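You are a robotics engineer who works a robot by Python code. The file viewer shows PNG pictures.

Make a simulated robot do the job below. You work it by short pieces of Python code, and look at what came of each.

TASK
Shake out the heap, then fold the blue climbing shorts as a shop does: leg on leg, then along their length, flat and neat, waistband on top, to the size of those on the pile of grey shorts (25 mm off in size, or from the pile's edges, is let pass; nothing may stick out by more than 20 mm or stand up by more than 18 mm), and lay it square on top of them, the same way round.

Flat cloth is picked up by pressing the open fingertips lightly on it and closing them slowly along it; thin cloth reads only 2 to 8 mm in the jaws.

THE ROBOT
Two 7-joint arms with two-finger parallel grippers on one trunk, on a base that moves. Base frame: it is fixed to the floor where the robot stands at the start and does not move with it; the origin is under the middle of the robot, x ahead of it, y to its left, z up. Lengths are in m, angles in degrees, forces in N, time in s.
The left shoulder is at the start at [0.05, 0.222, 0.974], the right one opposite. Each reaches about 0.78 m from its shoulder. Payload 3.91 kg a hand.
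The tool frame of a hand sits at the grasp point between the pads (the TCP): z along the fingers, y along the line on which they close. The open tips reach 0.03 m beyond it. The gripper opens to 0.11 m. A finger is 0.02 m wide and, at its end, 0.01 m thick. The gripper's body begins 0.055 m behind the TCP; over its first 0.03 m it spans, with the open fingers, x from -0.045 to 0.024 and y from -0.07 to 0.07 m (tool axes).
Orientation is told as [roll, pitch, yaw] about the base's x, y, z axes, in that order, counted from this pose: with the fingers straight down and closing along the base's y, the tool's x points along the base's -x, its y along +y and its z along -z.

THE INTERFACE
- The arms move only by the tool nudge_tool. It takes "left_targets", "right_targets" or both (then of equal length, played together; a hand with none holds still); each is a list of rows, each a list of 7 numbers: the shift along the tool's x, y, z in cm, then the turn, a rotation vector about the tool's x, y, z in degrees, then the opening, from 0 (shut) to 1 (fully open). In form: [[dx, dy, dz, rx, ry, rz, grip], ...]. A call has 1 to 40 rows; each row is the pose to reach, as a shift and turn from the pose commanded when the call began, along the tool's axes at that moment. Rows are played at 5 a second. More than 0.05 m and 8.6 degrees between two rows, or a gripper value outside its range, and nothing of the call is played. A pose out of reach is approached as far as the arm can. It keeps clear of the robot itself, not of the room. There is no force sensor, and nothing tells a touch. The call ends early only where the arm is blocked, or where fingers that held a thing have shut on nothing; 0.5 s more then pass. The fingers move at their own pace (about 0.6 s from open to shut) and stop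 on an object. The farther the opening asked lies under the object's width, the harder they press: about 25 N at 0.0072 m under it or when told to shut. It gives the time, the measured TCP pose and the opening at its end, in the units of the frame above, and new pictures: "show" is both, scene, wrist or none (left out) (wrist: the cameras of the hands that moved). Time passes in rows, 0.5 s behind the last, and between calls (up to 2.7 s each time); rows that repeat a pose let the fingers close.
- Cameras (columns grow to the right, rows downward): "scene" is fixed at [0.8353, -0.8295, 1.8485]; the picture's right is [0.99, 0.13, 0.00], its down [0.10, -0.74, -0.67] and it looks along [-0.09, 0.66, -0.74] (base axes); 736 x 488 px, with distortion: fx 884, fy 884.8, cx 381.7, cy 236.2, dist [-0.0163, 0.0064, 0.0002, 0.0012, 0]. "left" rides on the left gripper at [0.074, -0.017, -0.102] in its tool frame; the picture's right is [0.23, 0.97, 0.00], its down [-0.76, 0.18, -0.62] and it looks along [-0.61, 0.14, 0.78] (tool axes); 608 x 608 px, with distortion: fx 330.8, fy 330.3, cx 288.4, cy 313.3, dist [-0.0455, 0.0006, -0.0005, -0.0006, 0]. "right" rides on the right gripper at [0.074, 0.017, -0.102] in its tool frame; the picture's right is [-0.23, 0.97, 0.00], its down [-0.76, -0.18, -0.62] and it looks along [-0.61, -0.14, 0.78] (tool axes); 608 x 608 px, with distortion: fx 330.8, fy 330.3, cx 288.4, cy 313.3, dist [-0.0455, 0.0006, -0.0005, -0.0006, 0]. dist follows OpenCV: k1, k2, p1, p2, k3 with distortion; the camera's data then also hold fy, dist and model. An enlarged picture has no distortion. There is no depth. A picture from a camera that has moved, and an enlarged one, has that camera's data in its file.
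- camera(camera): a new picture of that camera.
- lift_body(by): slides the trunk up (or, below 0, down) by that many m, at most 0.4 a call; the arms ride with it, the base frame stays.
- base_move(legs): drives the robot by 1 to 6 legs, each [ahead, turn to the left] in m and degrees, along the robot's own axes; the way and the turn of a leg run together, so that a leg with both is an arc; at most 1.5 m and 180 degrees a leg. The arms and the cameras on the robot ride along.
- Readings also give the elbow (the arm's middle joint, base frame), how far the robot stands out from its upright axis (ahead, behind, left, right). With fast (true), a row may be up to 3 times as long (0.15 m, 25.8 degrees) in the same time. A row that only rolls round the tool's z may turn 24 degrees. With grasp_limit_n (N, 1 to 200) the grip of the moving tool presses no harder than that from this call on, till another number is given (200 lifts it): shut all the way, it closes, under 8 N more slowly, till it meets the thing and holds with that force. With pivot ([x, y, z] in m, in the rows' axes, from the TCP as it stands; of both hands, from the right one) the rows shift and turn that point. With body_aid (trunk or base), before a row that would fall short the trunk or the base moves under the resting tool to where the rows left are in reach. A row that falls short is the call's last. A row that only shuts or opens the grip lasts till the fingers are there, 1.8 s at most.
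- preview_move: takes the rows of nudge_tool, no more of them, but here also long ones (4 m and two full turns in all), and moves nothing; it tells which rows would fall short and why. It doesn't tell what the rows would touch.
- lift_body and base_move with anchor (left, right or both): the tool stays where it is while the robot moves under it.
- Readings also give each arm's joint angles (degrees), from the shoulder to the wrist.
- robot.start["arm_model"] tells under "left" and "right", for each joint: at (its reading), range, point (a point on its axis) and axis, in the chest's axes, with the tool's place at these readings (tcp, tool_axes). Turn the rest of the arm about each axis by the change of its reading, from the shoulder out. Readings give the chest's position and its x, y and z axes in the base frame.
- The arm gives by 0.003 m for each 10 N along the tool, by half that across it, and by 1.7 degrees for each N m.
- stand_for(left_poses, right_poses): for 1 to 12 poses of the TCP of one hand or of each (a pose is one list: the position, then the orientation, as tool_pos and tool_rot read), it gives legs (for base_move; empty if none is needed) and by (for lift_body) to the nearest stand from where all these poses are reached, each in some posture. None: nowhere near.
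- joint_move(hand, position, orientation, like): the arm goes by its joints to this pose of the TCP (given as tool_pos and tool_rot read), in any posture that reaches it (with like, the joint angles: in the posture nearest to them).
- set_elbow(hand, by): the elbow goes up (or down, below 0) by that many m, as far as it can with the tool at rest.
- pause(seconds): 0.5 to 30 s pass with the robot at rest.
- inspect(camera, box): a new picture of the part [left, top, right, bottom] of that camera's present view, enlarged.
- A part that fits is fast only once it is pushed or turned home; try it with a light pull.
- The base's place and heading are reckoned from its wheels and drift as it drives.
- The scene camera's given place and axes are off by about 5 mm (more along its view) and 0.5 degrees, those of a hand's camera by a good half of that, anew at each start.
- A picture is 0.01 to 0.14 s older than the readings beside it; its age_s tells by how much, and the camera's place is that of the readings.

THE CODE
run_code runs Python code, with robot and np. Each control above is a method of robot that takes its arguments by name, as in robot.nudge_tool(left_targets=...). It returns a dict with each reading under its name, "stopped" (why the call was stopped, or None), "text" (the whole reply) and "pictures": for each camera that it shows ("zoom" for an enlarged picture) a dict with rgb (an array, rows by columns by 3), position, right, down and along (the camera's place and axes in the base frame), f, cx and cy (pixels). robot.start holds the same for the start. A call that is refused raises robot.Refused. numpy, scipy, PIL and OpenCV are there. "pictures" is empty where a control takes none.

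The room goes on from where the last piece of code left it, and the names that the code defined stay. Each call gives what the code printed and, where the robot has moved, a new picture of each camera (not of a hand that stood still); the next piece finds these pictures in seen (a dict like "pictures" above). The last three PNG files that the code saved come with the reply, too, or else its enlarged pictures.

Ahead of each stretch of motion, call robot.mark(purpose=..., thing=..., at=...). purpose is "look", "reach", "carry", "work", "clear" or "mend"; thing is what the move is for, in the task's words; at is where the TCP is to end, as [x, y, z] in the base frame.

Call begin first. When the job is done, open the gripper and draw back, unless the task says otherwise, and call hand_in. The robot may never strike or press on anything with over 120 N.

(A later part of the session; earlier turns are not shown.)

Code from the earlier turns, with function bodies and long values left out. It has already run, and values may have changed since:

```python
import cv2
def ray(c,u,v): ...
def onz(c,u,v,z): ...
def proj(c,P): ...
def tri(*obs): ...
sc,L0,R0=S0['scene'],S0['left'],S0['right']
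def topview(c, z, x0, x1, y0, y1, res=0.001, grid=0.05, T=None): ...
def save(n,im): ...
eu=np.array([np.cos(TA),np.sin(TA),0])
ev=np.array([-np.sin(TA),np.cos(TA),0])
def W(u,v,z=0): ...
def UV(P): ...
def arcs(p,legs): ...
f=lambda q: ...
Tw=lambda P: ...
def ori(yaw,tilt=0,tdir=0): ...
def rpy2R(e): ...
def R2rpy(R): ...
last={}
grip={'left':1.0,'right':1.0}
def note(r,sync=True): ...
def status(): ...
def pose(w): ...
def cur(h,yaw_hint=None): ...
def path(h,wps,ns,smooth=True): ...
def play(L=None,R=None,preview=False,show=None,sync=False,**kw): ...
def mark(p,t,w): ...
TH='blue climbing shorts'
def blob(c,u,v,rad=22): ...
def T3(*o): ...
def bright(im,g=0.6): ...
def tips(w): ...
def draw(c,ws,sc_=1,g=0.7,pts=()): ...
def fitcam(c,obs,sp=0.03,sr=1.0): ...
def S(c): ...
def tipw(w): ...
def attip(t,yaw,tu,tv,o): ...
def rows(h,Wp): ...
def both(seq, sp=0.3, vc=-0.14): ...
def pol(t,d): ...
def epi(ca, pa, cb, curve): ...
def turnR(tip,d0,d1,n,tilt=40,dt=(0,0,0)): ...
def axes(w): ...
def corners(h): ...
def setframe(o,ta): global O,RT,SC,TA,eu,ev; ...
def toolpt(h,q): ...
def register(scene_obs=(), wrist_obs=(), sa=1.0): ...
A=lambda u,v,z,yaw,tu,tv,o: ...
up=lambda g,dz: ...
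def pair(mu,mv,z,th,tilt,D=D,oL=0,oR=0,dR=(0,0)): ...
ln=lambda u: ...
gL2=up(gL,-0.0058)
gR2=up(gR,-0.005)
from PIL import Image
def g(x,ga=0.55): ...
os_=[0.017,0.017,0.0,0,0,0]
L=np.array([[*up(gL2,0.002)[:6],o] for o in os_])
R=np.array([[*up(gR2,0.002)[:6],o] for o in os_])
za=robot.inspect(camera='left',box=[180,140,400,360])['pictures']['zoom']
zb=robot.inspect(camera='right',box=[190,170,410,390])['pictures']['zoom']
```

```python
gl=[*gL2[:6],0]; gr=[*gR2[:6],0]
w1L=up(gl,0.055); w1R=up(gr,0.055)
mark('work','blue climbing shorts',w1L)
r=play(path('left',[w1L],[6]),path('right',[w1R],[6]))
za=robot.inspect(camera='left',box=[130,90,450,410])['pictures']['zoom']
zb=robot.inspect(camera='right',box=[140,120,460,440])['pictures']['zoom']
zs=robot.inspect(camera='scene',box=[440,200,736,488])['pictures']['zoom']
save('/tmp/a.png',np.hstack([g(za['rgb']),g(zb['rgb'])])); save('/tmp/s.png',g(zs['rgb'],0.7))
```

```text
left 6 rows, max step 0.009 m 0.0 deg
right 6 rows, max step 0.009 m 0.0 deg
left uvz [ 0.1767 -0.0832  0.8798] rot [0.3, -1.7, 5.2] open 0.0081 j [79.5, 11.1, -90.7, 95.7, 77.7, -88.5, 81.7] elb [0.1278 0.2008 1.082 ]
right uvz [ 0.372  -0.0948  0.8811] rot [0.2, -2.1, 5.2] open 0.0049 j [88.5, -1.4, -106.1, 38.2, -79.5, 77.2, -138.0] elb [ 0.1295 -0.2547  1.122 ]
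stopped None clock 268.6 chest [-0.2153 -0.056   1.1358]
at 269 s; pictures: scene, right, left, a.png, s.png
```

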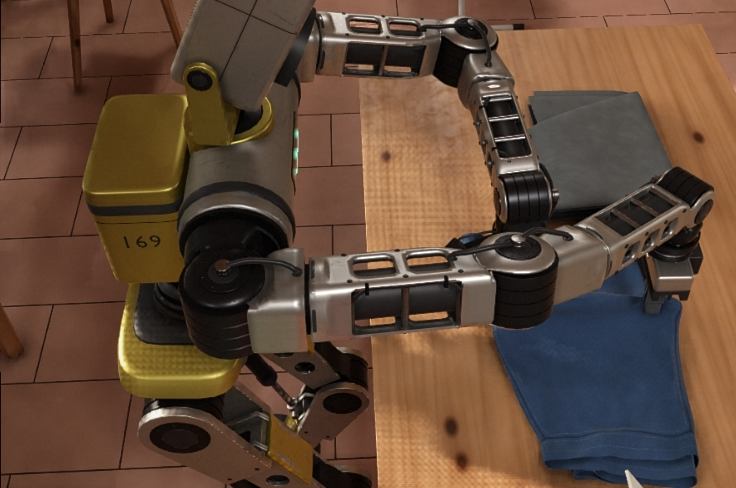

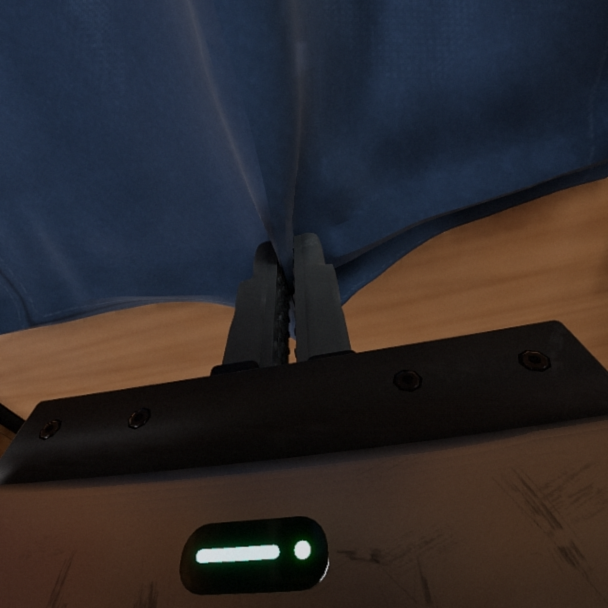

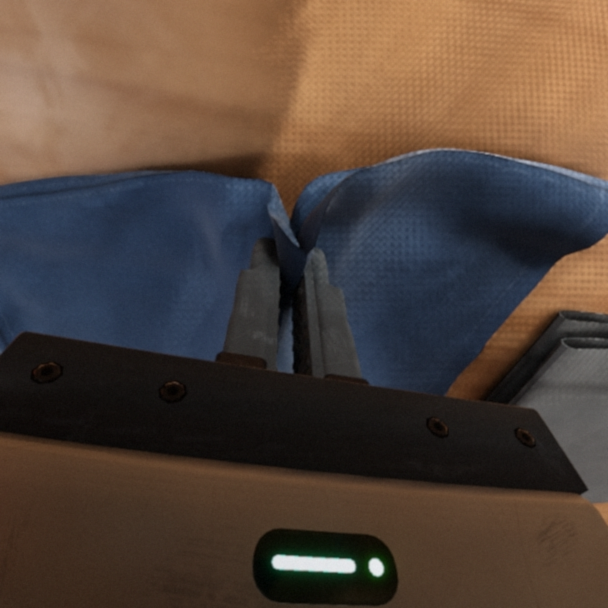

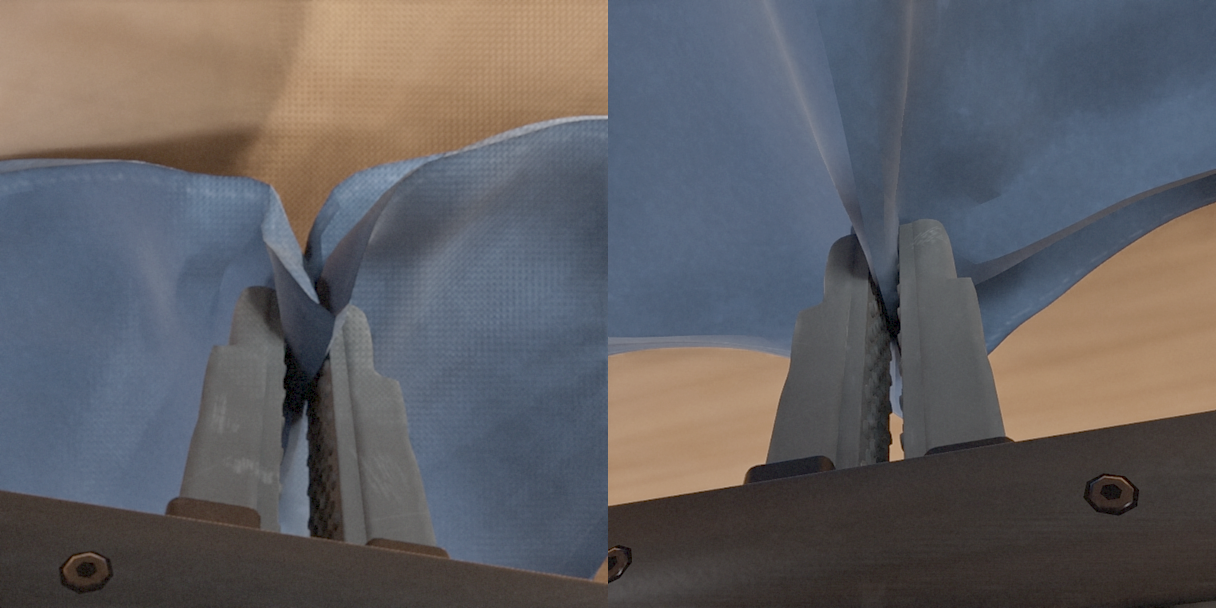

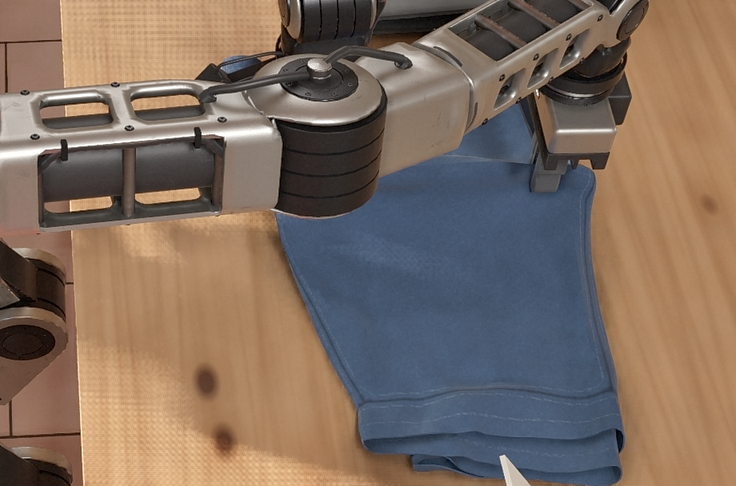

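```python
print(cur('left'),cur('right'))
w2L=up(gl,0.30); w2R=up(gr,0.30)
w2L[0]-=0.02; w2R[0]-=0.02
L=path('left',[up(gl,0.20),w2L],[8,7]); R=path('right',[up(gr,0.20),w2R],[8,7])
r=play(L,R,preview=True)
if 'every row is in reach' in r['text']:
    mark('work','blue climbing shorts',w2L)
    r=play(L,R)
    zs=robot.inspect(camera='scene',box=[440,120,736,416])['pictures']['zoom']
    save('/tmp/s.png',g(zs['rgb'],0.7))
```

```text
[ 0.175  -0.0828  0.8827 -3.4     2.     -0.      0.    ] [ 0.372  -0.0946  0.8835 -3.4     2.     -0.      0.    ]
left 15 rows, max step 0.020 m 0.0 deg
right 15 rows, max step 0.020 m 0.0 deg
every row is in reach
left 15 rows, max step 0.020 m 0.0 deg
right 15 rows, max step 0.020 m 0.0 deg
left uvz [ 0.1573 -0.0831  1.1247] rot [0.3, -1.8, 5.1] open 0.0081 j [111.8, 9.8, -81.0, 90.9, 110.3, -101.7, 81.6] elb [0.1106 0.1944 1.249 ]
right uvz [ 0.3516 -0.0952  1.1254] rot [0.2, -2.1, 5.2] open 0.0049 j [111.6, -2.7, -97.3, 33.7, -72.3, 101.5, -139.9] elb [ 0.1095 -0.2466  1.243 ]
stopped None clock 272.2 chest [-0.2151 -0.0562  1.1362]
at 273 s; pictures: scene, right, left, s.png
```

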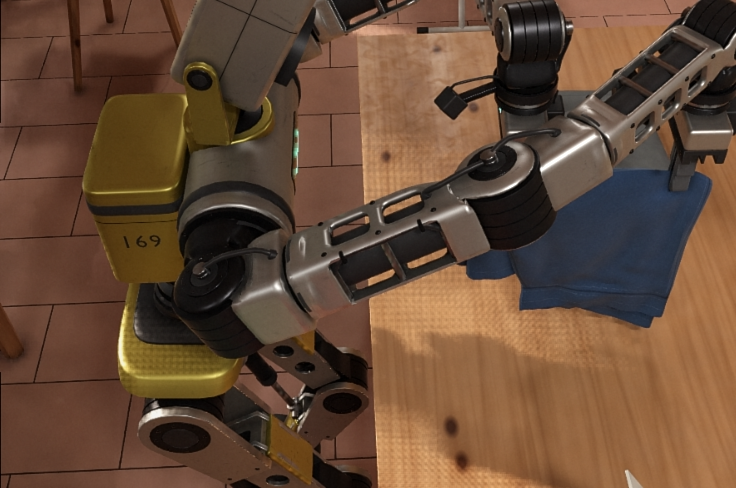

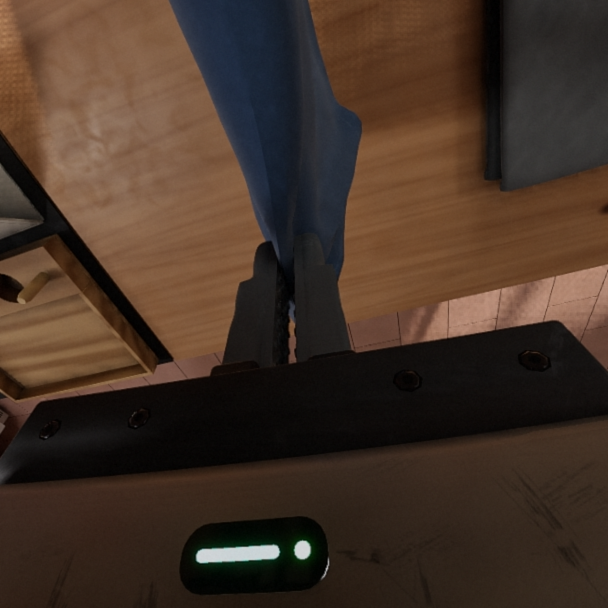

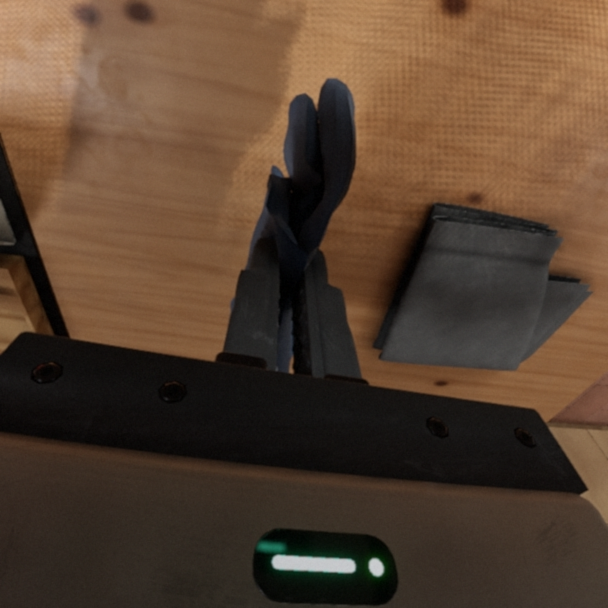

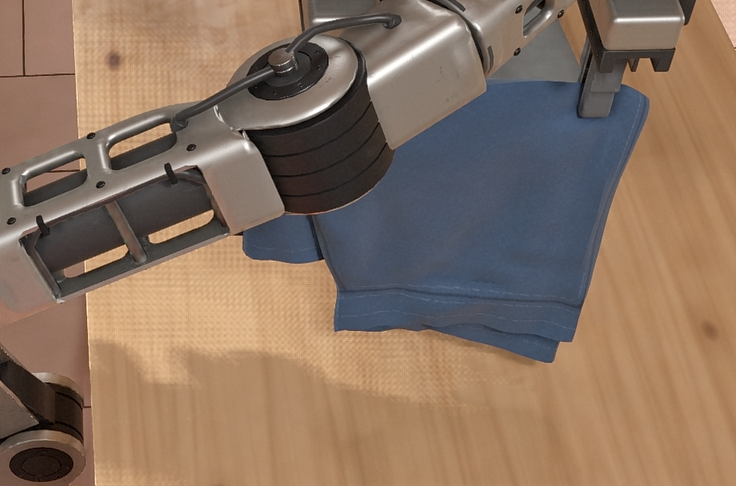

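```python
cz=S(zs)
print({k:v for k,v in robot.start.items() if k not in('pictures','arm_model','text')})
print(TH)
```

```text
{'stopped': None, 'clock': 0.0, 'left_tool_pos': [0.4473, 0.1027, 0.9878], 'left_tool_rot': [-0.1, 0.0, 0.0], 'left_opening': 0.11, 'left_joint angles': [125.7, 25.3, -102.6, 83.9, 121.5, -97.0, 56.9], 'left_elbow': [0.278, 0.332, 1.132], 'right_tool_pos': [0.4276, -0.2665, 0.9757], 'right_tool_rot': [0.0, 0.0, 0.0], 'right_opening': 0.11, 'right_joint angles': [137.3, 49.1, -118.6, 94.8, -60.1, 97.0, -140.1], 'right_elbow': [0.198, -0.436, 1.12], 'trunk travel left (down, up)': [-0.216, 0.267], 'robot x, y, heading': [0.0005, -0.0005, 0.3], 'stands out': [0.5, 0.29, 0.4, 0.51], 'chest position': [-0.0, 0.0, 0.9738], 'chest axes': [[1.0, 0.0, 0.0], [0.0, 1.0, 0.0], [0.0, 0.0, 1.0]]}
blue climbing shorts
at 273 s; pictures: none, as the robot has not moved
```

```python
def onv(c,px,v0):
    o,r=ray(c,*px); o=UV(o); r=np.array([r@eu,r@ev,r[2]])
    # plane v = v0-0.06*(u-0.157)
    t=(v0-0.06*(o[0]-0.157)-o[1])/(r[1]+0.06*r[0]); return o+t*r
for n,px,v0 in [('fold R end',(648,97),-0.085),('fold top',(530,82),-0.083),('front waist R',(574,342),-0.10),('back waist R',(552,363),-0.09),('waist L',(334,331),-0.10),('band L',(337,292),-0.10),('hem L',(244,255),-0.06),('tip R',(593,116),-0.094),('side',(313,215),-0.095)]:
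    print(n,onv(cz,px,v0).round(3))
s=S(seen['scene']); s0=S(sc)
f1=topview(s,0.0,-1.2,0.4,-0.8,1.6,res=0.004,grid=0.2,T=Tw); f0=topview(s0,0.0,-1.2,0.4,-0.8,1.6,res=0.004,grid=0.2,T=Tw)
save('/tmp/f.png',np.vstack([f0,f1])); save('/tmp/s0.png',sc['rgb'])
print(UV([0,0,0]))
```

```text
fold R end [ 0.388 -0.099  1.104]
fold top [ 0.301 -0.092  1.116]
front waist R [ 0.398 -0.114  0.825]
back waist R [ 0.392 -0.104  0.779]
waist L [ 0.191 -0.102  0.836]
band L [ 0.187 -0.102  0.89 ]
hem L [ 0.115 -0.057  0.888]
tip R [ 0.349 -0.106  1.093]
side [ 0.158 -0.095  0.981]
[-0.696   0.1203  0.    ]
at 273 s; pictures: f.png, s0.png
```

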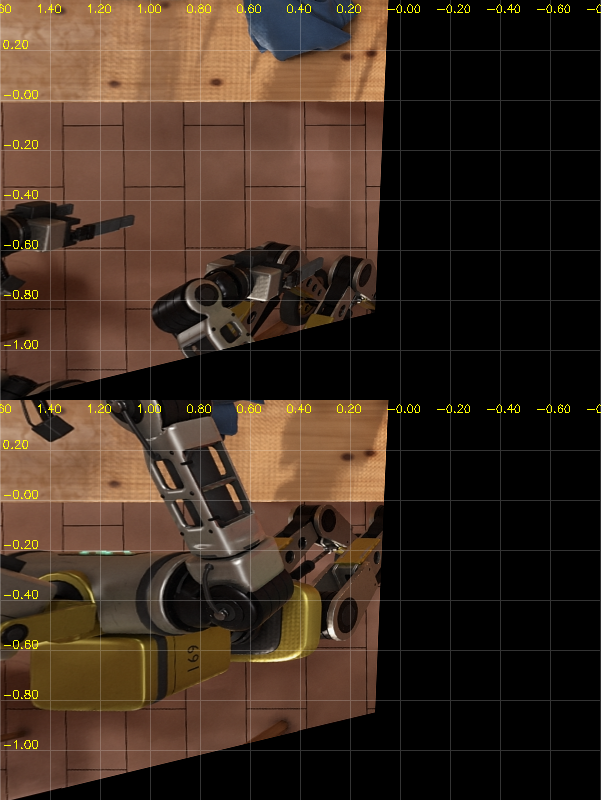

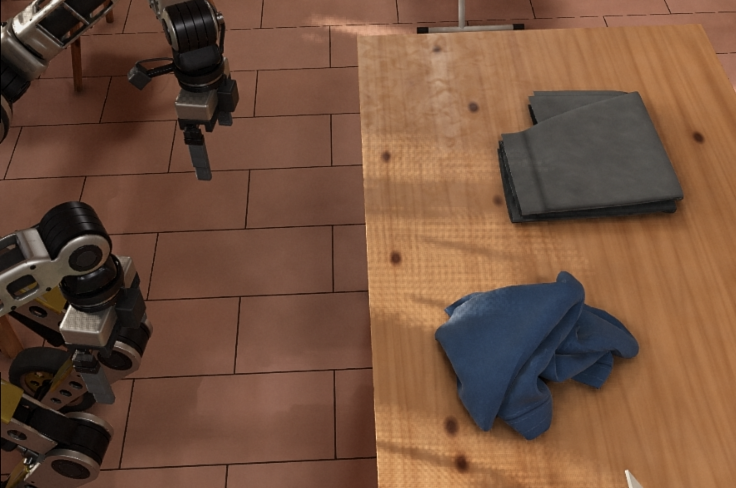

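```python
zl=robot.inspect(camera='left',box=[150,60,430,340])['pictures']['zoom']
zr=robot.inspect(camera='right',box=[130,0,450,320])['pictures']['zoom']
zs2=robot.inspect(camera='scene',box=[500,250,690,350])['pictures']['zoom']
save('/tmp/a.png',np.hstack([g(zl['rgb'],0.5),g(zr['rgb'],0.5)])); save('/tmp/s.png',g(zs2['rgb'],0.7))
print(zs2['rgb'].shape)
for v0 in(-0.07,-0.09,-0.11,-0.13,-0.15):
    for px in[(574,342),(552,363),(334,331)]:
        P=onv(cz,px,v0); print(v0,px,P.round(3),proj(zl,W(*P))[0].round(),proj(zr,W(*P))[0].round())
```

```text
(486, 736, 3)
-0.07 (574, 342) [ 0.416 -0.086  0.784] [245. 511.] [333. 342.]
-0.07 (552, 363) [ 0.404 -0.085  0.751] [250. 475.] [327. 311.]
-0.07 (334, 331) [ 0.2   -0.073  0.796] [308. 236.] [ 245. -113.]
-0.09 (574, 342) [ 0.404 -0.105  0.811] [219. 517.] [303. 346.]
-0.09 (552, 363) [ 0.392 -0.104  0.779] [225. 480.] [298. 314.]
-0.09 (334, 331) [ 0.194 -0.092  0.823] [275. 233.] [ 194. -130.]
-0.11 (574, 342) [ 0.392 -0.124  0.838] [190. 524.] [269. 351.]
-0.11 (552, 363) [ 0.381 -0.123  0.807] [197. 485.] [266. 318.]
-0.11 (334, 331) [ 0.188 -0.112  0.85 ] [237. 229.] [ 134. -150.]
-0.13 (574, 342) [ 0.381 -0.143  0.866] [157. 531.] [231. 357.]
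-0.13 (552, 363) [ 0.37  -0.143  0.835] [165. 492.] [229. 323.]
-0.13 (334, 331) [ 0.182 -0.131  0.877] [193. 225.] [  62. -174.]
-0.15 (574, 342) [ 0.369 -0.163  0.893] [119. 540.] [186. 364.]
-0.15 (552, 363) [ 0.358 -0.162  0.864] [129. 499.] [186. 327.]
-0.15 (334, 331) [ 0.176 -0.151  0.904] [141. 219.] [ -25. -202.]
at 276 s; pictures: a.png, s.png
```

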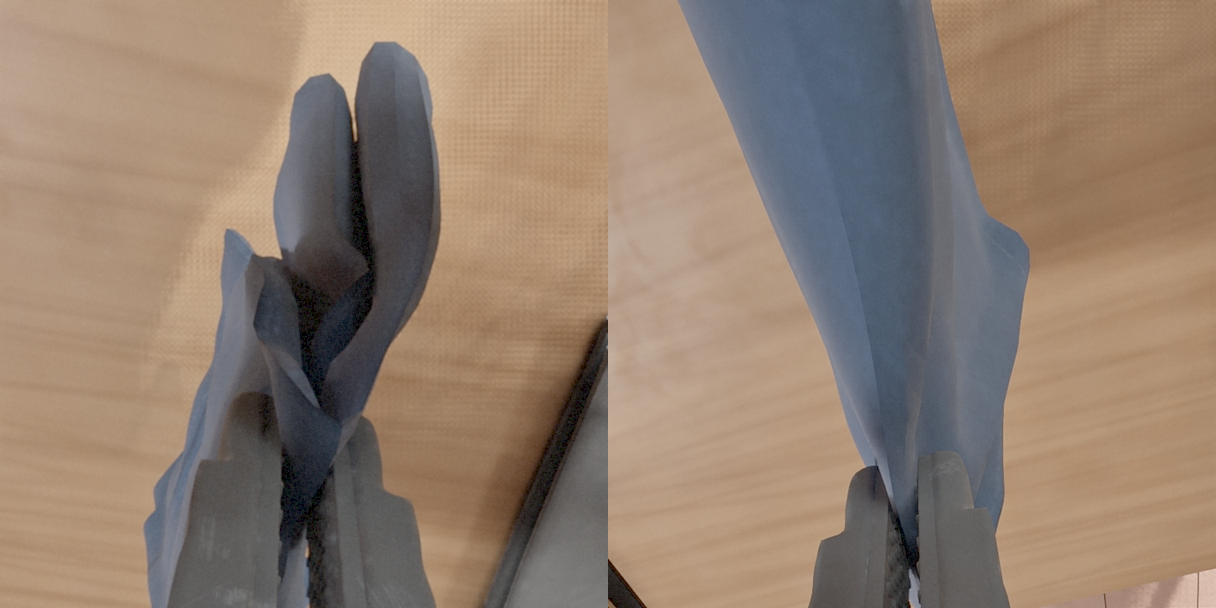

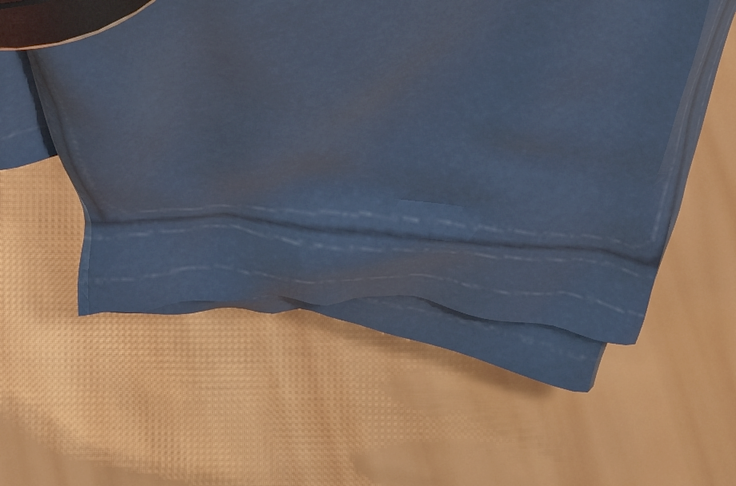

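```python
zh=robot.inspect(camera='scene',box=[80,200,420,488])['pictures']['zoom']
ch=S(zh); im=g(zh['rgb'],0.7).copy()
for vv,col in((-0.056-0.10,(0,255,0)),):
    for u in np.arange(-0.40,0.01,0.05):
        pts=proj(ch,[W(u,vv,z) for z in (0.4,1.0)]).astype(int); cv2.line(im,tuple(pts[0]),tuple(pts[1]),col,1); cv2.putText(im,'%.2f'%u,tuple(proj(ch,W(u,vv,0.45))[0].astype(int)),0,0.35,(255,255,0),1)
    for z in np.arange(0.4,1.01,0.1):
        pts=proj(ch,[W(u,vv,z) for u in (-0.4,0.0)]).astype(int); cv2.line(im,tuple(pts[0]),tuple(pts[1]),col,1); cv2.putText(im,'%.1f'%z,tuple(pts[1]),0,0.4,(255,255,0),1)
save('/tmp/s.png',im)
am=robot.start['arm_model']; 
for h in('left','right'): print(h,[j['range'] for j in am[h]['joints']] if 'joints' in am[h] else am[h])
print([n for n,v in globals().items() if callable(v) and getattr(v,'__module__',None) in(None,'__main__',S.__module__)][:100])
```

```text
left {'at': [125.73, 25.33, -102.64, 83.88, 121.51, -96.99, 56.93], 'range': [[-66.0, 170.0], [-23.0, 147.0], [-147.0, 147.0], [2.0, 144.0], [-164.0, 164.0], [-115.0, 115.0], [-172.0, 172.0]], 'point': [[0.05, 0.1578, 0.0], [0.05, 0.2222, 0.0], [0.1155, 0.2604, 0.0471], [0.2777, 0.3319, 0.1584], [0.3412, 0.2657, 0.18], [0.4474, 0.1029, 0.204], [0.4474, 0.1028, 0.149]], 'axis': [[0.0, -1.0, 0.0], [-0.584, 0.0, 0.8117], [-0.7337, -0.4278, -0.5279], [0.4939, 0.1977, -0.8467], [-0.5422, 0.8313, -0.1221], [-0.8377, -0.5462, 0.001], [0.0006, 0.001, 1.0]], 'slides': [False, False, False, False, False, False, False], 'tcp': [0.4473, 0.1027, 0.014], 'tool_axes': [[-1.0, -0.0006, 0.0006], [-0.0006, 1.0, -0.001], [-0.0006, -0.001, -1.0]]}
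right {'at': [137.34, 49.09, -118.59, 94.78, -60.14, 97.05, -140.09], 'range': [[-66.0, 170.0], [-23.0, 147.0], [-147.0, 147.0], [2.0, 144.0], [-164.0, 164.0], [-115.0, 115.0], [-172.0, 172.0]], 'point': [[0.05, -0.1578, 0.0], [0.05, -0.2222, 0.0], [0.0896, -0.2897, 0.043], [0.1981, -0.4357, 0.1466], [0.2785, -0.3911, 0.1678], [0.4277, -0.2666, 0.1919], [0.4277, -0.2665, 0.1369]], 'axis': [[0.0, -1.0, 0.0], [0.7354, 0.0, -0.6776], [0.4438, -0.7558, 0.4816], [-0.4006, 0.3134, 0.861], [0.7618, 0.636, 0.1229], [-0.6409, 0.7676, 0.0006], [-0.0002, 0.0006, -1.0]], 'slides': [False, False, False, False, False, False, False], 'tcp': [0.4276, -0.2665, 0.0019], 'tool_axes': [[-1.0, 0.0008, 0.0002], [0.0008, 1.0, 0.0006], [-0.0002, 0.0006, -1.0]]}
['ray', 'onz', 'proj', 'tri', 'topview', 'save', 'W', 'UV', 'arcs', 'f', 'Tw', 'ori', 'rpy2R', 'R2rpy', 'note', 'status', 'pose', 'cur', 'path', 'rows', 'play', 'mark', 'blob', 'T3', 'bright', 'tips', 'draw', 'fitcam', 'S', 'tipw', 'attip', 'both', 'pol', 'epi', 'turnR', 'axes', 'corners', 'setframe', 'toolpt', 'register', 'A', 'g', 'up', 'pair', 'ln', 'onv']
at 276 s; pictures: s.png
```

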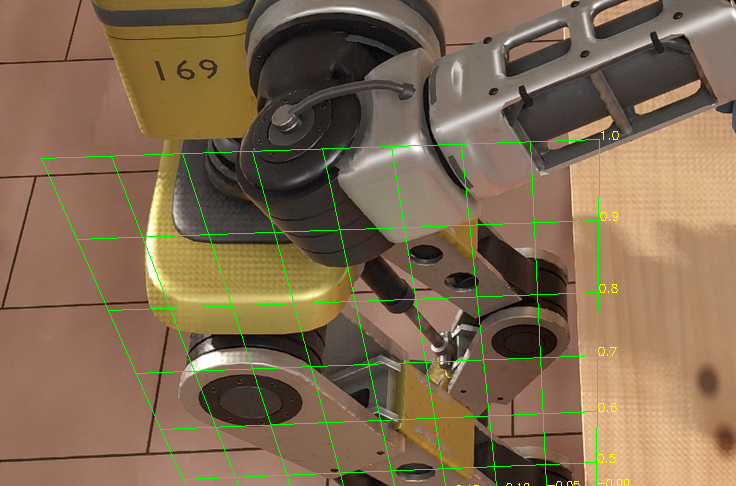

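```python
l0=tipw(cur('left')); r0=tipw(cur('right')); print(l0,r0,np.linalg.norm(l0-r0))
D=float(np.linalg.norm(l0-r0)); m0=(l0+r0)/2
n=20; s_=np.linspace(0,1,n+1)[1:]; e_=s_*s_*(3-2*s_)
Lw=[];Rw=[]
for e in e_:
    mu=m0[0]+(0.175-m0[0])*e; mv=m0[1]+(-0.04-m0[1])*e; z=m0[2]+(1.13-m0[2])*min(1,e*2); th=-3.4+(-90+3.4)*e
    a,b=pair(mu,mv,z,th,0,D=D); a=list(a); b=list(b)
    for w in(a,b):
        t=tipw(w); w[:]=A(*t,th,2*(1-e),0,0)
    Lw.append(a);Rw.append(b)
Lw=np.array(Lw);Rw=np.array(Rw)
r=play(Lw,Rw,preview=True)
print(Lw[-1],Rw[-1])
```

```text
[ 0.156  -0.0828  1.0977] [ 0.353  -0.0946  1.0985] 0.19735590287599727
left 20 rows, max step 0.013 m 6.5 deg
right 20 rows, max step 0.015 m 6.5 deg
every row is in reach
[  0.175    0.0587   1.16   -90.       0.       0.       0.    ] [  0.175   -0.1387   1.16   -90.       0.       0.       0.    ]
at 276 s; pictures: scene
```

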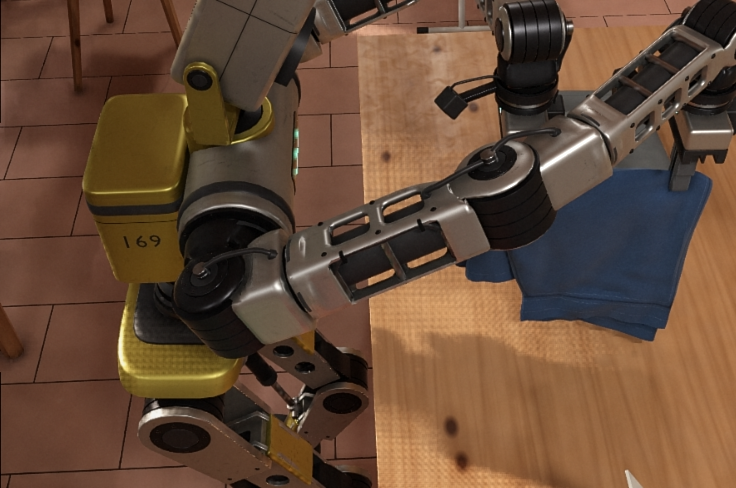

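```python
r=robot.inspect(camera='scene',box=[440,120,736,416]); zs=r['pictures']['zoom']; print({k:r[k] for k in r if 'open' in k or k=='clock'})
zl=robot.inspect(camera='left',box=[150,60,430,340])['pictures']['zoom']
zs2=robot.inspect(camera='scene',box=[500,250,690,350])['pictures']['zoom']
save('/tmp/a.png',g(zl['rgb'],0.5)); save('/tmp/s.png',g(zs['rgb'],0.7)); save('/tmp/s2.png',g(zs2['rgb'],0.7))
```

```text
{}
at 276 s; pictures: a.png, s.png, s2.png
```

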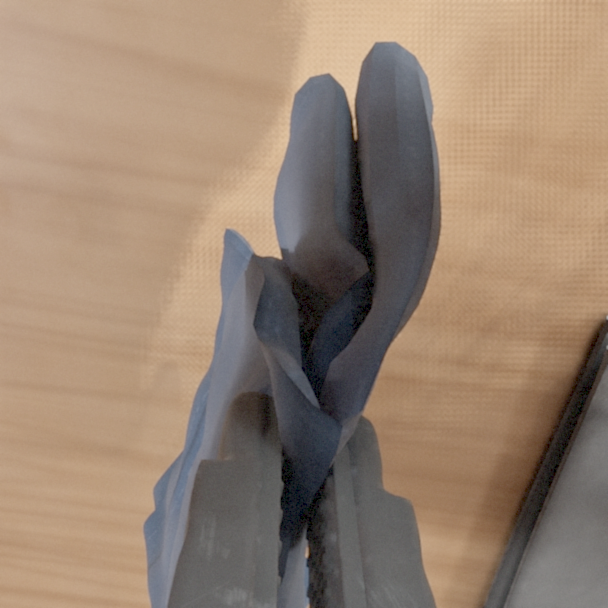

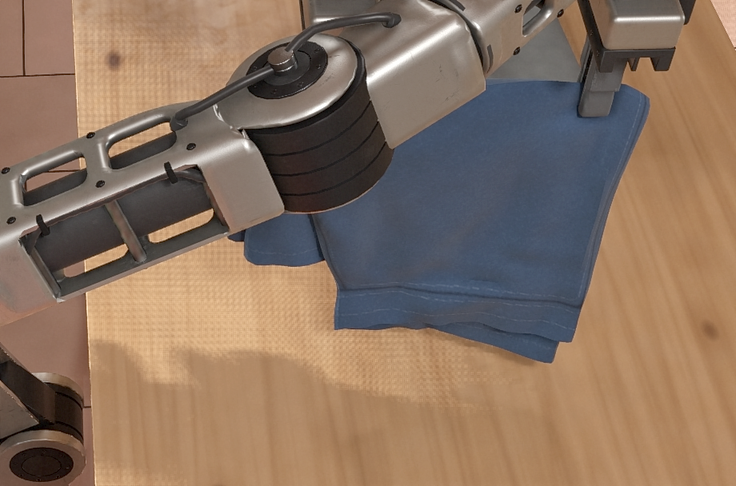

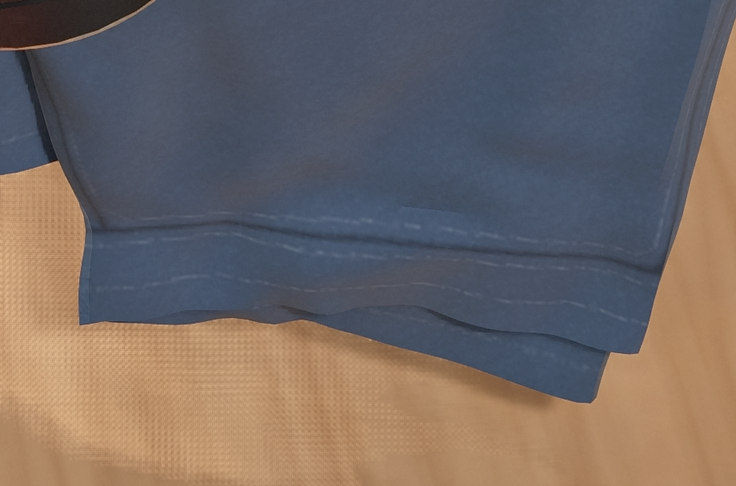

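```python
cz=S(zs); cz2=S(zs2); s=S(robot.camera(camera='scene')['pictures']['scene'])
print(zs['f'],zs['cx'],zs['cy'],zs2['f'],zs2['cx'],zs2['cy'],zs.get('age_s'),zs2.get('age_s'),zl.get('age_s'))
print(onv(cz,(552,362),-0.13),onv(cz2,(593,402),-0.13),onv(s,(653,341),-0.13),onv(s,(648,327),-0.13))
save('/tmp/s.png',g(s['rgb'],0.7))
```

```text
1451.1 106.4 190.8 3419.8 -457.8 -3.6 0.098 0.098 0.09
[ 0.3692 -0.1427  0.8369] [ 0.3697 -0.1428  0.8356] [ 0.3694 -0.1427  0.8358] [ 0.3552 -0.1419  0.8681]
at 276 s; pictures: s.png
```

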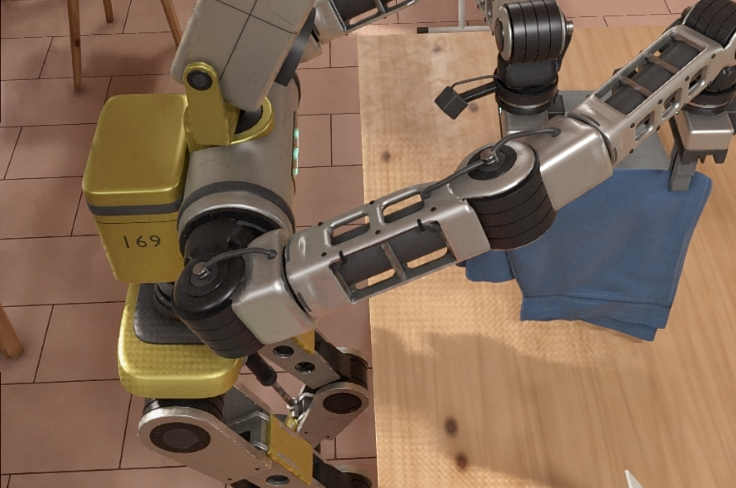

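```python
for n,a,b in[('hem1',(245,258),(320,75)),('hem2',(229,238),(385,42)),('wL',(334,329),(228,230)),('wfR',(574,341),(145,525)),('wbR',(552,362),(155,487))]:
    P,e=T3((cz,*a),(zl,*b)); print(n,P.round(3),e)
mark('carry','blue climbing shorts',Lw[-1])
r=play(Lw,Rw)
from scipy.optimize import least_squares as ls
def chest():
    c=UV(last['chest position']); ax=np.array(last['chest axes'][0]); return c[0],c[1],np.degrees(np.arctan2(ax@ev,ax@eu))
p0=chest(); print(p0,last['robot x, y, heading'],UV([*last['robot x, y, heading'][:2],0]))
```

```text
hem1 [ 0.111 -0.085  0.918] [0.0, 0.0]
hem2 [ 0.098 -0.064  0.919] [0.0012, 0.0012]
wL [ 0.187 -0.116  0.858] [0.0002, 0.0002]
wfR [ 0.375 -0.15   0.872] [0.0032, 0.0032]
wbR [ 0.364 -0.148  0.843] [0.0024, 0.0024]
left 20 rows, max step 0.013 m 6.5 deg
right 20 rows, max step 0.015 m 6.5 deg
left uvz [0.1774 0.058  1.1571] rot [-0.2, -0.1, -81.1] open 0.0075 j [119.7, 33.2, -87.4, 97.7, 118.0, -104.6, -20.6] elb [0.0627 0.31   1.265 ]
right uvz [ 0.1753 -0.1387  1.1564] rot [0.2, -0.1, -81.1] open 0.0049 j [130.1, 26.2, -100.9, 95.0, -54.1, 94.8, -23.8] elb [ 0.0453 -0.3945  1.311 ]
stopped None clock 280.7 chest [-0.2152 -0.056   1.1358]
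(np.float64(-0.21516424581982024), np.float64(-0.05604069779782322), np.float64(-0.44586570310546114)) [0.5042, -0.0981, 8.5] [-0.2126 -0.0534  0.    ]
at 281 s; pictures: scene, right, left
```

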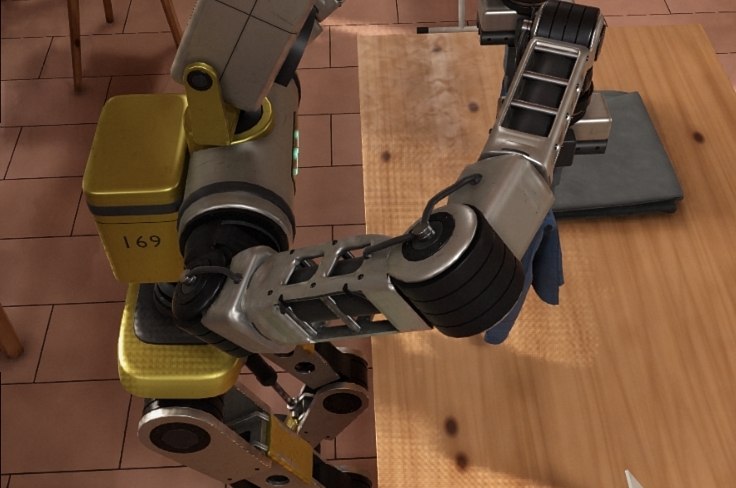

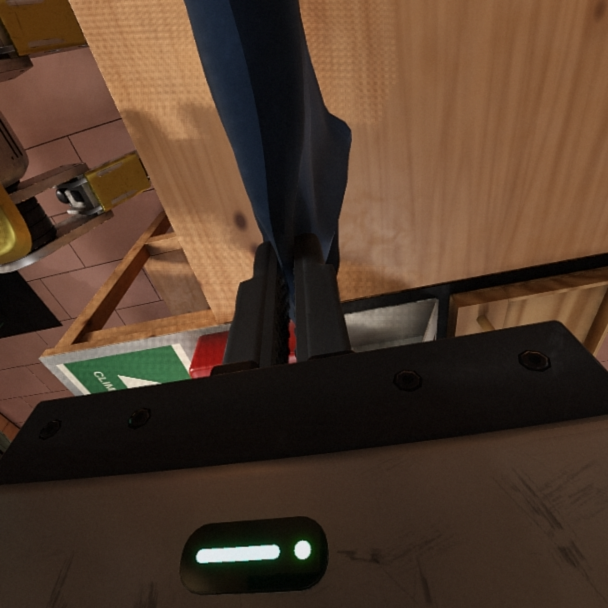

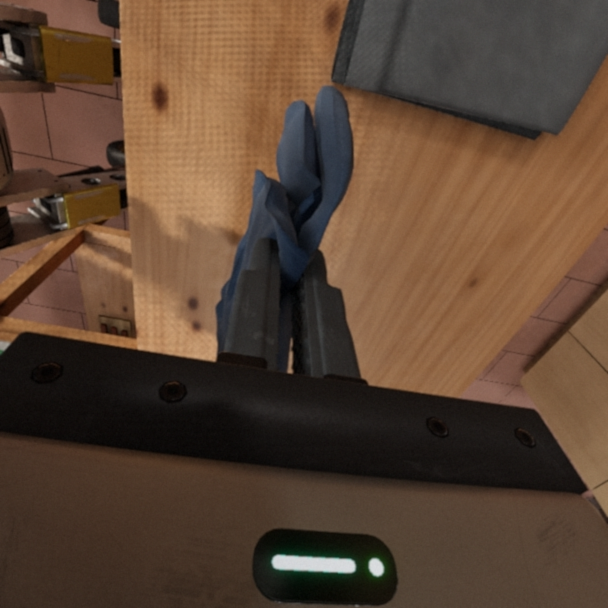

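```python
from scipy.optimize import minimize
tg=np.array([-0.135,0.24,4.0])
def legs_of(x): return [[-x[0],-22.0],[-x[1],x[2]],[x[3],x[4]],[x[5],4.0-p0[2]+22-x[2]-x[4]]]
def legs_of(x): return [[-x[0],-24.0],[-0.06,30.0],[0.12,x[1]],[x[2],tg[2]-p0[2]-6-x[1]]]
sol=ls(lambda x:(arcs(p0,legs_of(x))-tg)[:2],[0.2,40,0.3],bounds=([0.05,10,0.1],[0.24,46,0.6]))
for L_ in (legs_of(sol.x),):
    print(np.round(L_,3),arcs(p0,L_))
    p=p0
    for a,t in L_:
        for k in range(4):
            p=arcs(p,[[a/4,t/4]]); h=np.radians(p[2]); Rm=np.array([[np.cos(h),-np.sin(h)],[np.sin(h),np.cos(h)]])
            f=lambda x,y:(p[:2]+Rm@[x,y]).round(2)
            print(p.round(2),'FL',f(.29,.27),'FR',f(.29,-.27),'RL',f(-.29,.27),'RR',f(-.29,-.27),'relb',f(.26,-.40),'hands',f(.39,0.016))
```

```text
[[ -0.24  -24.   ]
 [ -0.06   30.   ]
 [  0.12   46.   ]
 [  0.331 -47.554]] [-0.1195  0.2106  4.    ]
[-0.28 -0.05 -6.45] FL [0.04 0.18] FR [-0.02 -0.35] RL [-0.53  0.25] RR [-0.59 -0.29] relb [-0.06 -0.48] hands [ 0.11 -0.08]
[ -0.33  -0.04 -12.45] FL [0.01 0.16] FR [-0.11 -0.37] RL [-0.56  0.28] RR [-0.68 -0.24] relb [-0.17 -0.49] hands [ 0.05 -0.11]
[ -0.39  -0.03 -18.45] FL [-0.03  0.14] FR [-0.2  -0.37] RL [-0.58  0.32] RR [-0.75 -0.19] relb [-0.27 -0.49] hands [-0.02 -0.13]
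[ -0.45  -0.   -24.45] FL [-0.07  0.12] FR [-0.3  -0.37] RL [-0.6   0.36] RR [-0.82 -0.13] relb [-0.38 -0.48] hands [-0.09 -0.15]
[ -0.46   0.   -16.95] FL [-0.11  0.17] FR [-0.26 -0.34] RL [-0.66  0.34] RR [-0.82 -0.17] relb [-0.33 -0.46] hands [-0.08 -0.1 ]
[-0.48  0.   -9.45] FL [-0.15  0.22] FR [-0.23 -0.31] RL [-0.72  0.32] RR [-0.81 -0.21] relb [-0.29 -0.43] hands [-0.09 -0.04]
[-0.49  0.01 -1.95] FL [-0.19  0.27] FR [-0.21 -0.27] RL [-0.77  0.29] RR [-0.79 -0.25] relb [-0.25 -0.4 ] hands [-0.1   0.01]
[-0.51  0.01  5.55] FL [-0.24  0.3 ] FR [-0.19 -0.24] RL [-0.82  0.25] RR [-0.77 -0.29] relb [-0.21 -0.37] hands [-0.12  0.06]
[-0.48  0.01 17.05] FL [-0.28  0.35] FR [-0.12 -0.16] RL [-0.83  0.18] RR [-0.68 -0.33] relb [-0.11 -0.3 ] hands [-0.11  0.14]
[-0.45  0.02 28.55] FL [-0.32  0.4 ] FR [-0.07 -0.08] RL [-0.83  0.12] RR [-0.58 -0.35] relb [-0.03 -0.2 ] hands [-0.11  0.22]
[-0.42  0.04 40.05] FL [-0.38  0.43] FR [-0.03  0.02] RL [-0.82  0.06] RR [-0.47 -0.35] relb [ 0.03 -0.1 ] hands [-0.14  0.3 ]
[-0.4   0.06 51.55] FL [-0.43  0.46] FR [-0.01  0.12] RL [-0.8  0. ] RR [-0.37 -0.33] relb [0.07 0.02] hands [-0.17  0.38]
[-0.35  0.12 39.67] FL [-0.3   0.51] FR [0.05 0.1 ] RL [-0.74  0.14] RR [-0.4  -0.27] relb [ 0.11 -0.02] hands [-0.06  0.38]
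[-0.28  0.17 27.78] FL [-0.15  0.54] FR [0.11 0.06] RL [-0.66  0.27] RR [-0.41 -0.21] relb [ 0.14 -0.07] hands [0.06 0.36]
[-0.2   0.2  15.89] FL [0.   0.54] FR [0.15 0.02] RL [-0.55  0.38] RR [-0.41 -0.14] relb [ 0.16 -0.12] hands [0.17 0.32]
[-0.12  0.21  4.  ] FL [0.15 0.5 ] FR [ 0.19 -0.04] RL [-0.43  0.46] RR [-0.39 -0.08] relb [ 0.17 -0.17] hands [0.27 0.25]
at 281 s; pictures: none, as the robot has not moved
```

```python
legs=[[-0.255,-26.0],[-0.06,32.0],[0.12,46.0],[0.332,-47.5]]
e=arcs(p0,legs); print(e)
h=np.radians(e[2]); end=[e[0]+0.39*np.cos(h),e[1]+0.39*np.sin(h)+0.11,1.16]
mark('carry','blue climbing shorts',end)
r=robot.base_move(legs=legs); note(r); print(r['stopped']); status(); print(chest())
```

```text
[-0.1314  0.2198  4.0541]
stopped in leg 4: the robot was blocked (the scanner: something stands in the base's way); the commanded pose is now the measured one
left uvz [0.2494 0.3528 1.157 ] rot [-0.2, -0.1, -77.6] open 0.0073 j [119.4, 33.2, -87.1, 97.6, 117.9, -104.8, -21.1] elb [0.1178 0.596  1.264 ]
right uvz [0.2603 0.1564 1.1557] rot [0.1, 0.1, -77.2] open 0.0049 j [129.9, 26.2, -100.7, 95.1, -54.1, 94.8, -23.6] elb [ 0.1491 -0.108   1.31  ]
stopped stopped in leg 4: the robot was blocked (the scanner: something stands in the base's way); the commanded pose is now the measured one clock 293.0 chest [-0.1348  0.2117  1.1358]
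(np.float64(-0.13477191117509726), np.float64(0.21174349241954357), np.float64(3.4681842646643317))
at 293 s; pictures: scene, right, left
```

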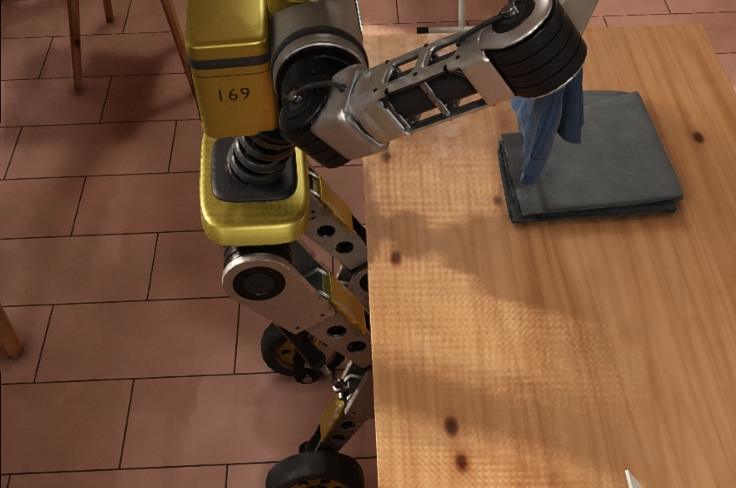

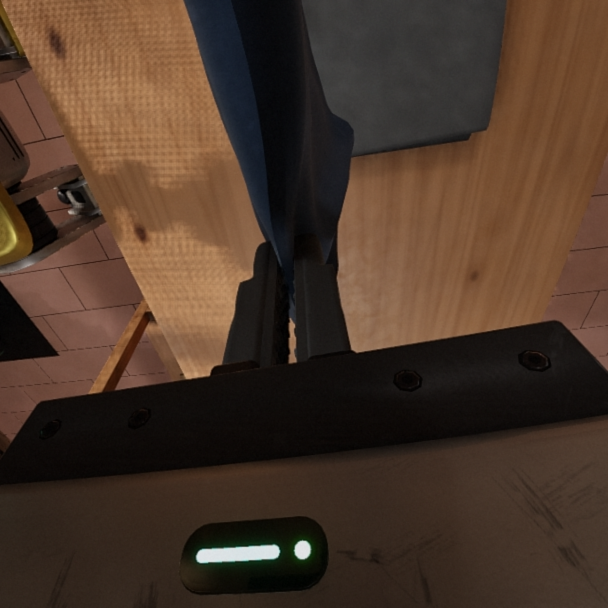

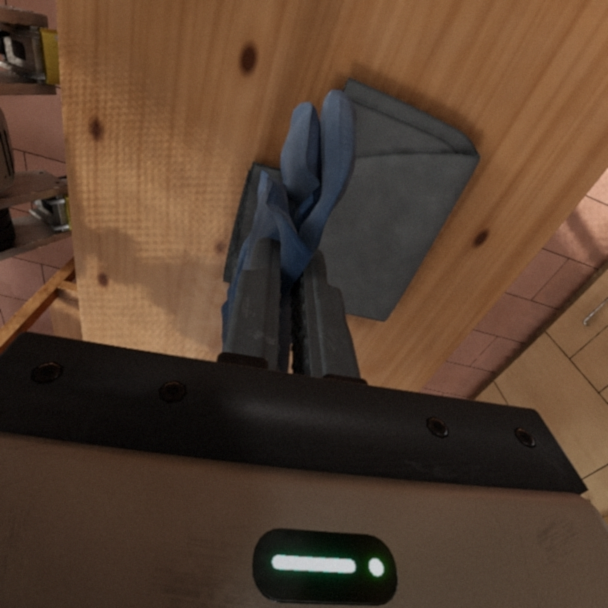

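```python
cl=robot.camera(camera='left')['pictures']['left']; cr=robot.camera(camera='right')['pictures']['right']
s0=S(sc)
def kn(c,px,r=9):
    im=c['rgb'].astype(float).mean(2); x,y=map(int,px); p=im[y-r:y+r+1,x-r:x+r+1]
    p=cv2.GaussianBlur(p,(0,0),1.0); bg=np.median(np.r_[p[0],p[-1],p[:,0],p[:,-1]]); w=np.clip(bg-p-0.4*(bg-p.min()),0,None)
    Y,X=np.mgrid[-r:r+1,-r:r+1]; return np.array([x+(w*X).sum()/w.sum(),y+(w*Y).sum()/w.sum()])
KS={n:UV(onz(s0,*kn(sc,p),0.8)) for n,p in dict(a=(473,106),b=(385,157),c=(395,258),d=(698,137)).items()}
print(KS)
obs=[(cl,KS['a'],kn(cl,(248,58),20)),(cl,KS['b'],kn(cl,(96,128),15)),(cl,KS['c'],kn(cl,(102,279),10)),(cl,KS['d'],kn(cl,(481,238),13)),(cr,KS['b'],kn(cr,(57,42),16)),(cr,KS['c'],kn(cr,(140,233),13))]
for c,Q,px in obs: print(px.round(1),UV(onz(c,*px,0.8)).round(4),Q.round(4))
```

```text
{'a': array([0.186 , 0.4071, 0.8   ]), 'b': array([0.0212, 0.2845, 0.8   ]), 'c': array([0.0242, 0.0543, 0.8   ]), 'd': array([0.5718, 0.31  , 0.8   ])}
[247.7  58.7] [0.1839 0.4097 0.8   ] [0.186  0.4071 0.8   ]
[ 95.8 128.5] [0.0154 0.2874 0.8   ] [0.0212 0.2845 0.8   ]
[103.1 277.8] [0.0162 0.0554 0.8   ] [0.0242 0.0543 0.8   ]
[480.2 237.9] [0.57   0.2992 0.8   ] [0.5718 0.31   0.8   ]
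[55.8 42.3] [0.0214 0.2913 0.8   ] [0.0212 0.2845 0.8   ]
[140.5 231.9] [0.0214 0.0596 0.8   ] [0.0242 0.0543 0.8   ]
at 293 s; pictures: none, as the robot has not moved
```

```python
register(wrist_obs=obs,sa=1.5)
status(); print(chest())
s0=S(sc)
t0=topview(s0,0.833,0.17,0.55,0.05,0.47,res=0.0007,T=Tw)
t1=topview(cl,0.833,0.17,0.55,0.05,0.47,res=0.0007,T=Tw)
t2=topview(cr,0.833,0.17,0.55,0.05,0.47,res=0.0007,T=Tw)
save('/tmp/t.png',np.hstack([g(t0,0.7),g(t1,0.7),g(t2,0.6)]))
```

```text
shift [-0.0053  0.0076] deg -1.2850202210068595 res mm [ 2.3  3.2  4.2 -1.2  0.2 -3.3  2.  -3.3 -1.9  4.5 -4.8  1.4]
left uvz [0.2504 0.3532 1.157 ] rot [-0.2, -0.1, -77.6] open 0.0073 j [119.4, 33.2, -87.1, 97.6, 117.9, -104.8, -21.1] elb [0.1134 0.5934 1.264 ]
right uvz [0.2657 0.1571 1.1557] rot [0.1, 0.1, -77.2] open 0.0049 j [129.9, 26.2, -100.7, 95.1, -54.1, 94.8, -23.6] elb [ 0.1604 -0.1097  1.31  ]
stopped stopped in leg 4: the robot was blocked (the scanner: something stands in the base's way); the commanded pose is now the measured one clock 293.0 chest [-0.1305  0.2036  1.1358]
(np.float64(-0.13051503374456405), np.float64(0.20356815754961152), np.float64(4.753204485671193))
at 293 s; pictures: t.png
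```

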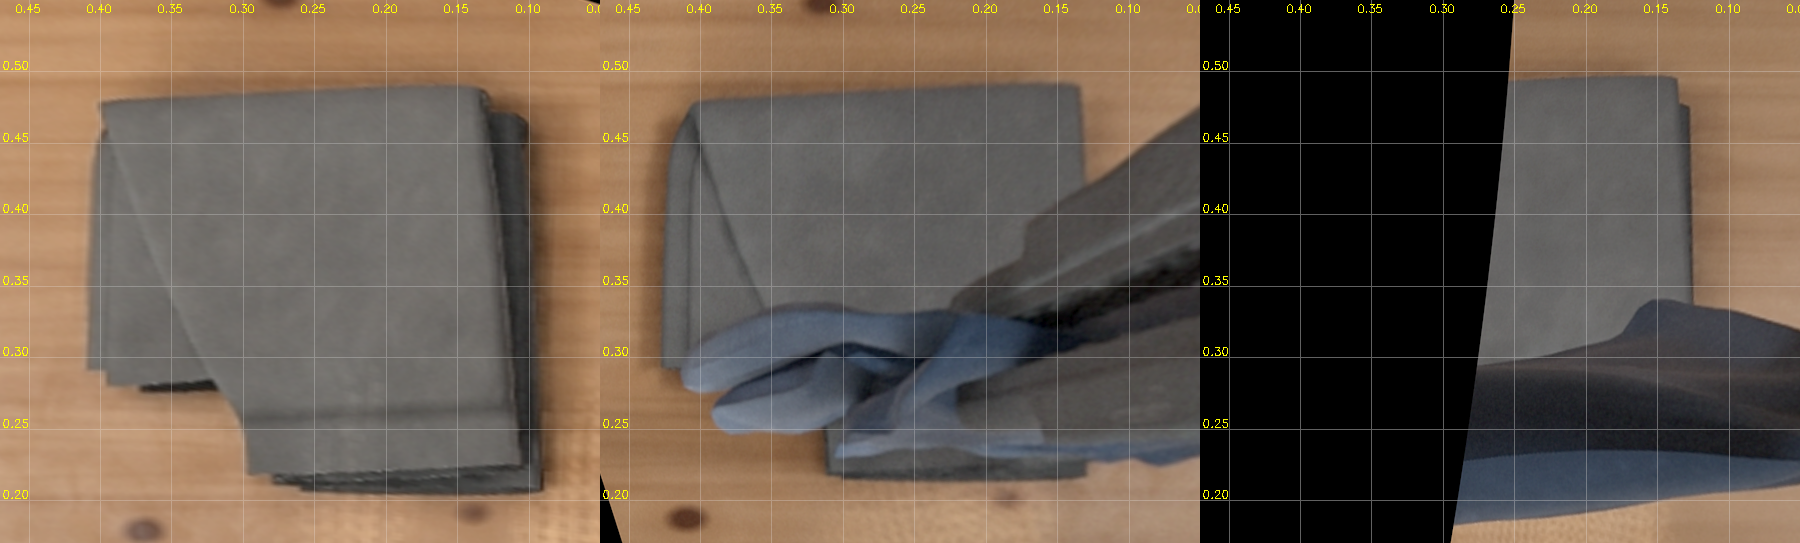

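```python
PH=4.0; ph=np.radians(PH); ZP=0.833
def lay(u,h,tilt=0,o=0,dv=0,PH=4.0):
    ph=np.radians(PH)
    v=0.161-(0.467-u)*np.tan(ph)+dv
    tu,tv=pol(tilt,PH)
    return A(u-D*np.sin(ph),v+D*np.cos(ph),ZP+h,-90+PH,tu,tv,o),A(u,v,ZP+h,-90+PH,tu,tv,o)
print(cur('left'),cur('right'))
seq=[lay(0.217,0.270),lay(0.222,0.228,-2),lay(0.272,0.182,-6),lay(0.335,0.145,-10)]
ns=[6,4,5,6]
L=path('left',[a for a,b in seq],ns); R=path('right',[b for a,b in seq],ns)
seq2=seq+[lay(0.418,0.075,-8),lay(0.465,0.024,-3),lay(0.50,0.03,6)]
L2=path('left',[a for a,b in seq2],ns+[6,6,4]); R2=path('right',[b for a,b in seq2],ns+[6,6,4])
r=play(L2,R2,preview=True)
```

```text
[  0.2504   0.3532   1.157  -85.0694  -0.1907  -0.1168   0.    ] [  0.2657   0.1571   1.1557 -84.6693   0.0903   0.1089   0.    ]
left 37 rows, max step 0.020 m 2.8 deg
right 37 rows, max step 0.020 m 2.8 deg
every row is in reach
at 293 s; pictures: scene
```

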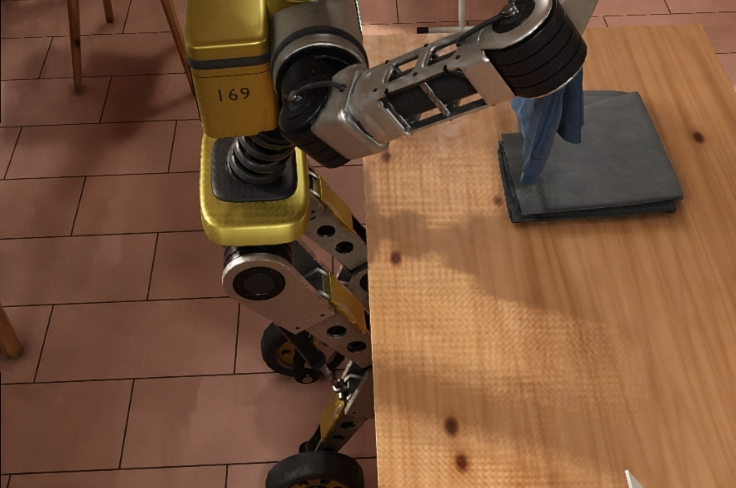

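```python
mark('carry','blue climbing shorts',seq2[5][1])
r=play(L,R)
zs=robot.inspect(camera='scene',box=[440,50,720,250])['pictures']['zoom']
save('/tmp/s.png',g(zs['rgb'],0.7))
```

```text
left 21 rows, max step 0.016 m 0.9 deg
right 21 rows, max step 0.016 m 0.9 deg
left uvz [0.3267 0.3493 1.0087] rot [-9.9, 0.0, -78.5] open 0.0073 j [101.6, 25.7, -96.1, 81.9, 108.6, -96.2, -34.6] elb [0.1619 0.5628 1.19  ]
right uvz [0.3396 0.1522 1.008 ] rot [-9.9, -0.2, -78.5] open 0.0049 j [110.7, 21.5, -109.9, 81.5, -61.0, 87.4, -35.0] elb [ 0.2123 -0.0832  1.23  ]
stopped None clock 298.4 chest [-0.1306  0.2035  1.136 ]
at 298 s; pictures: scene, right, left, s.png
```

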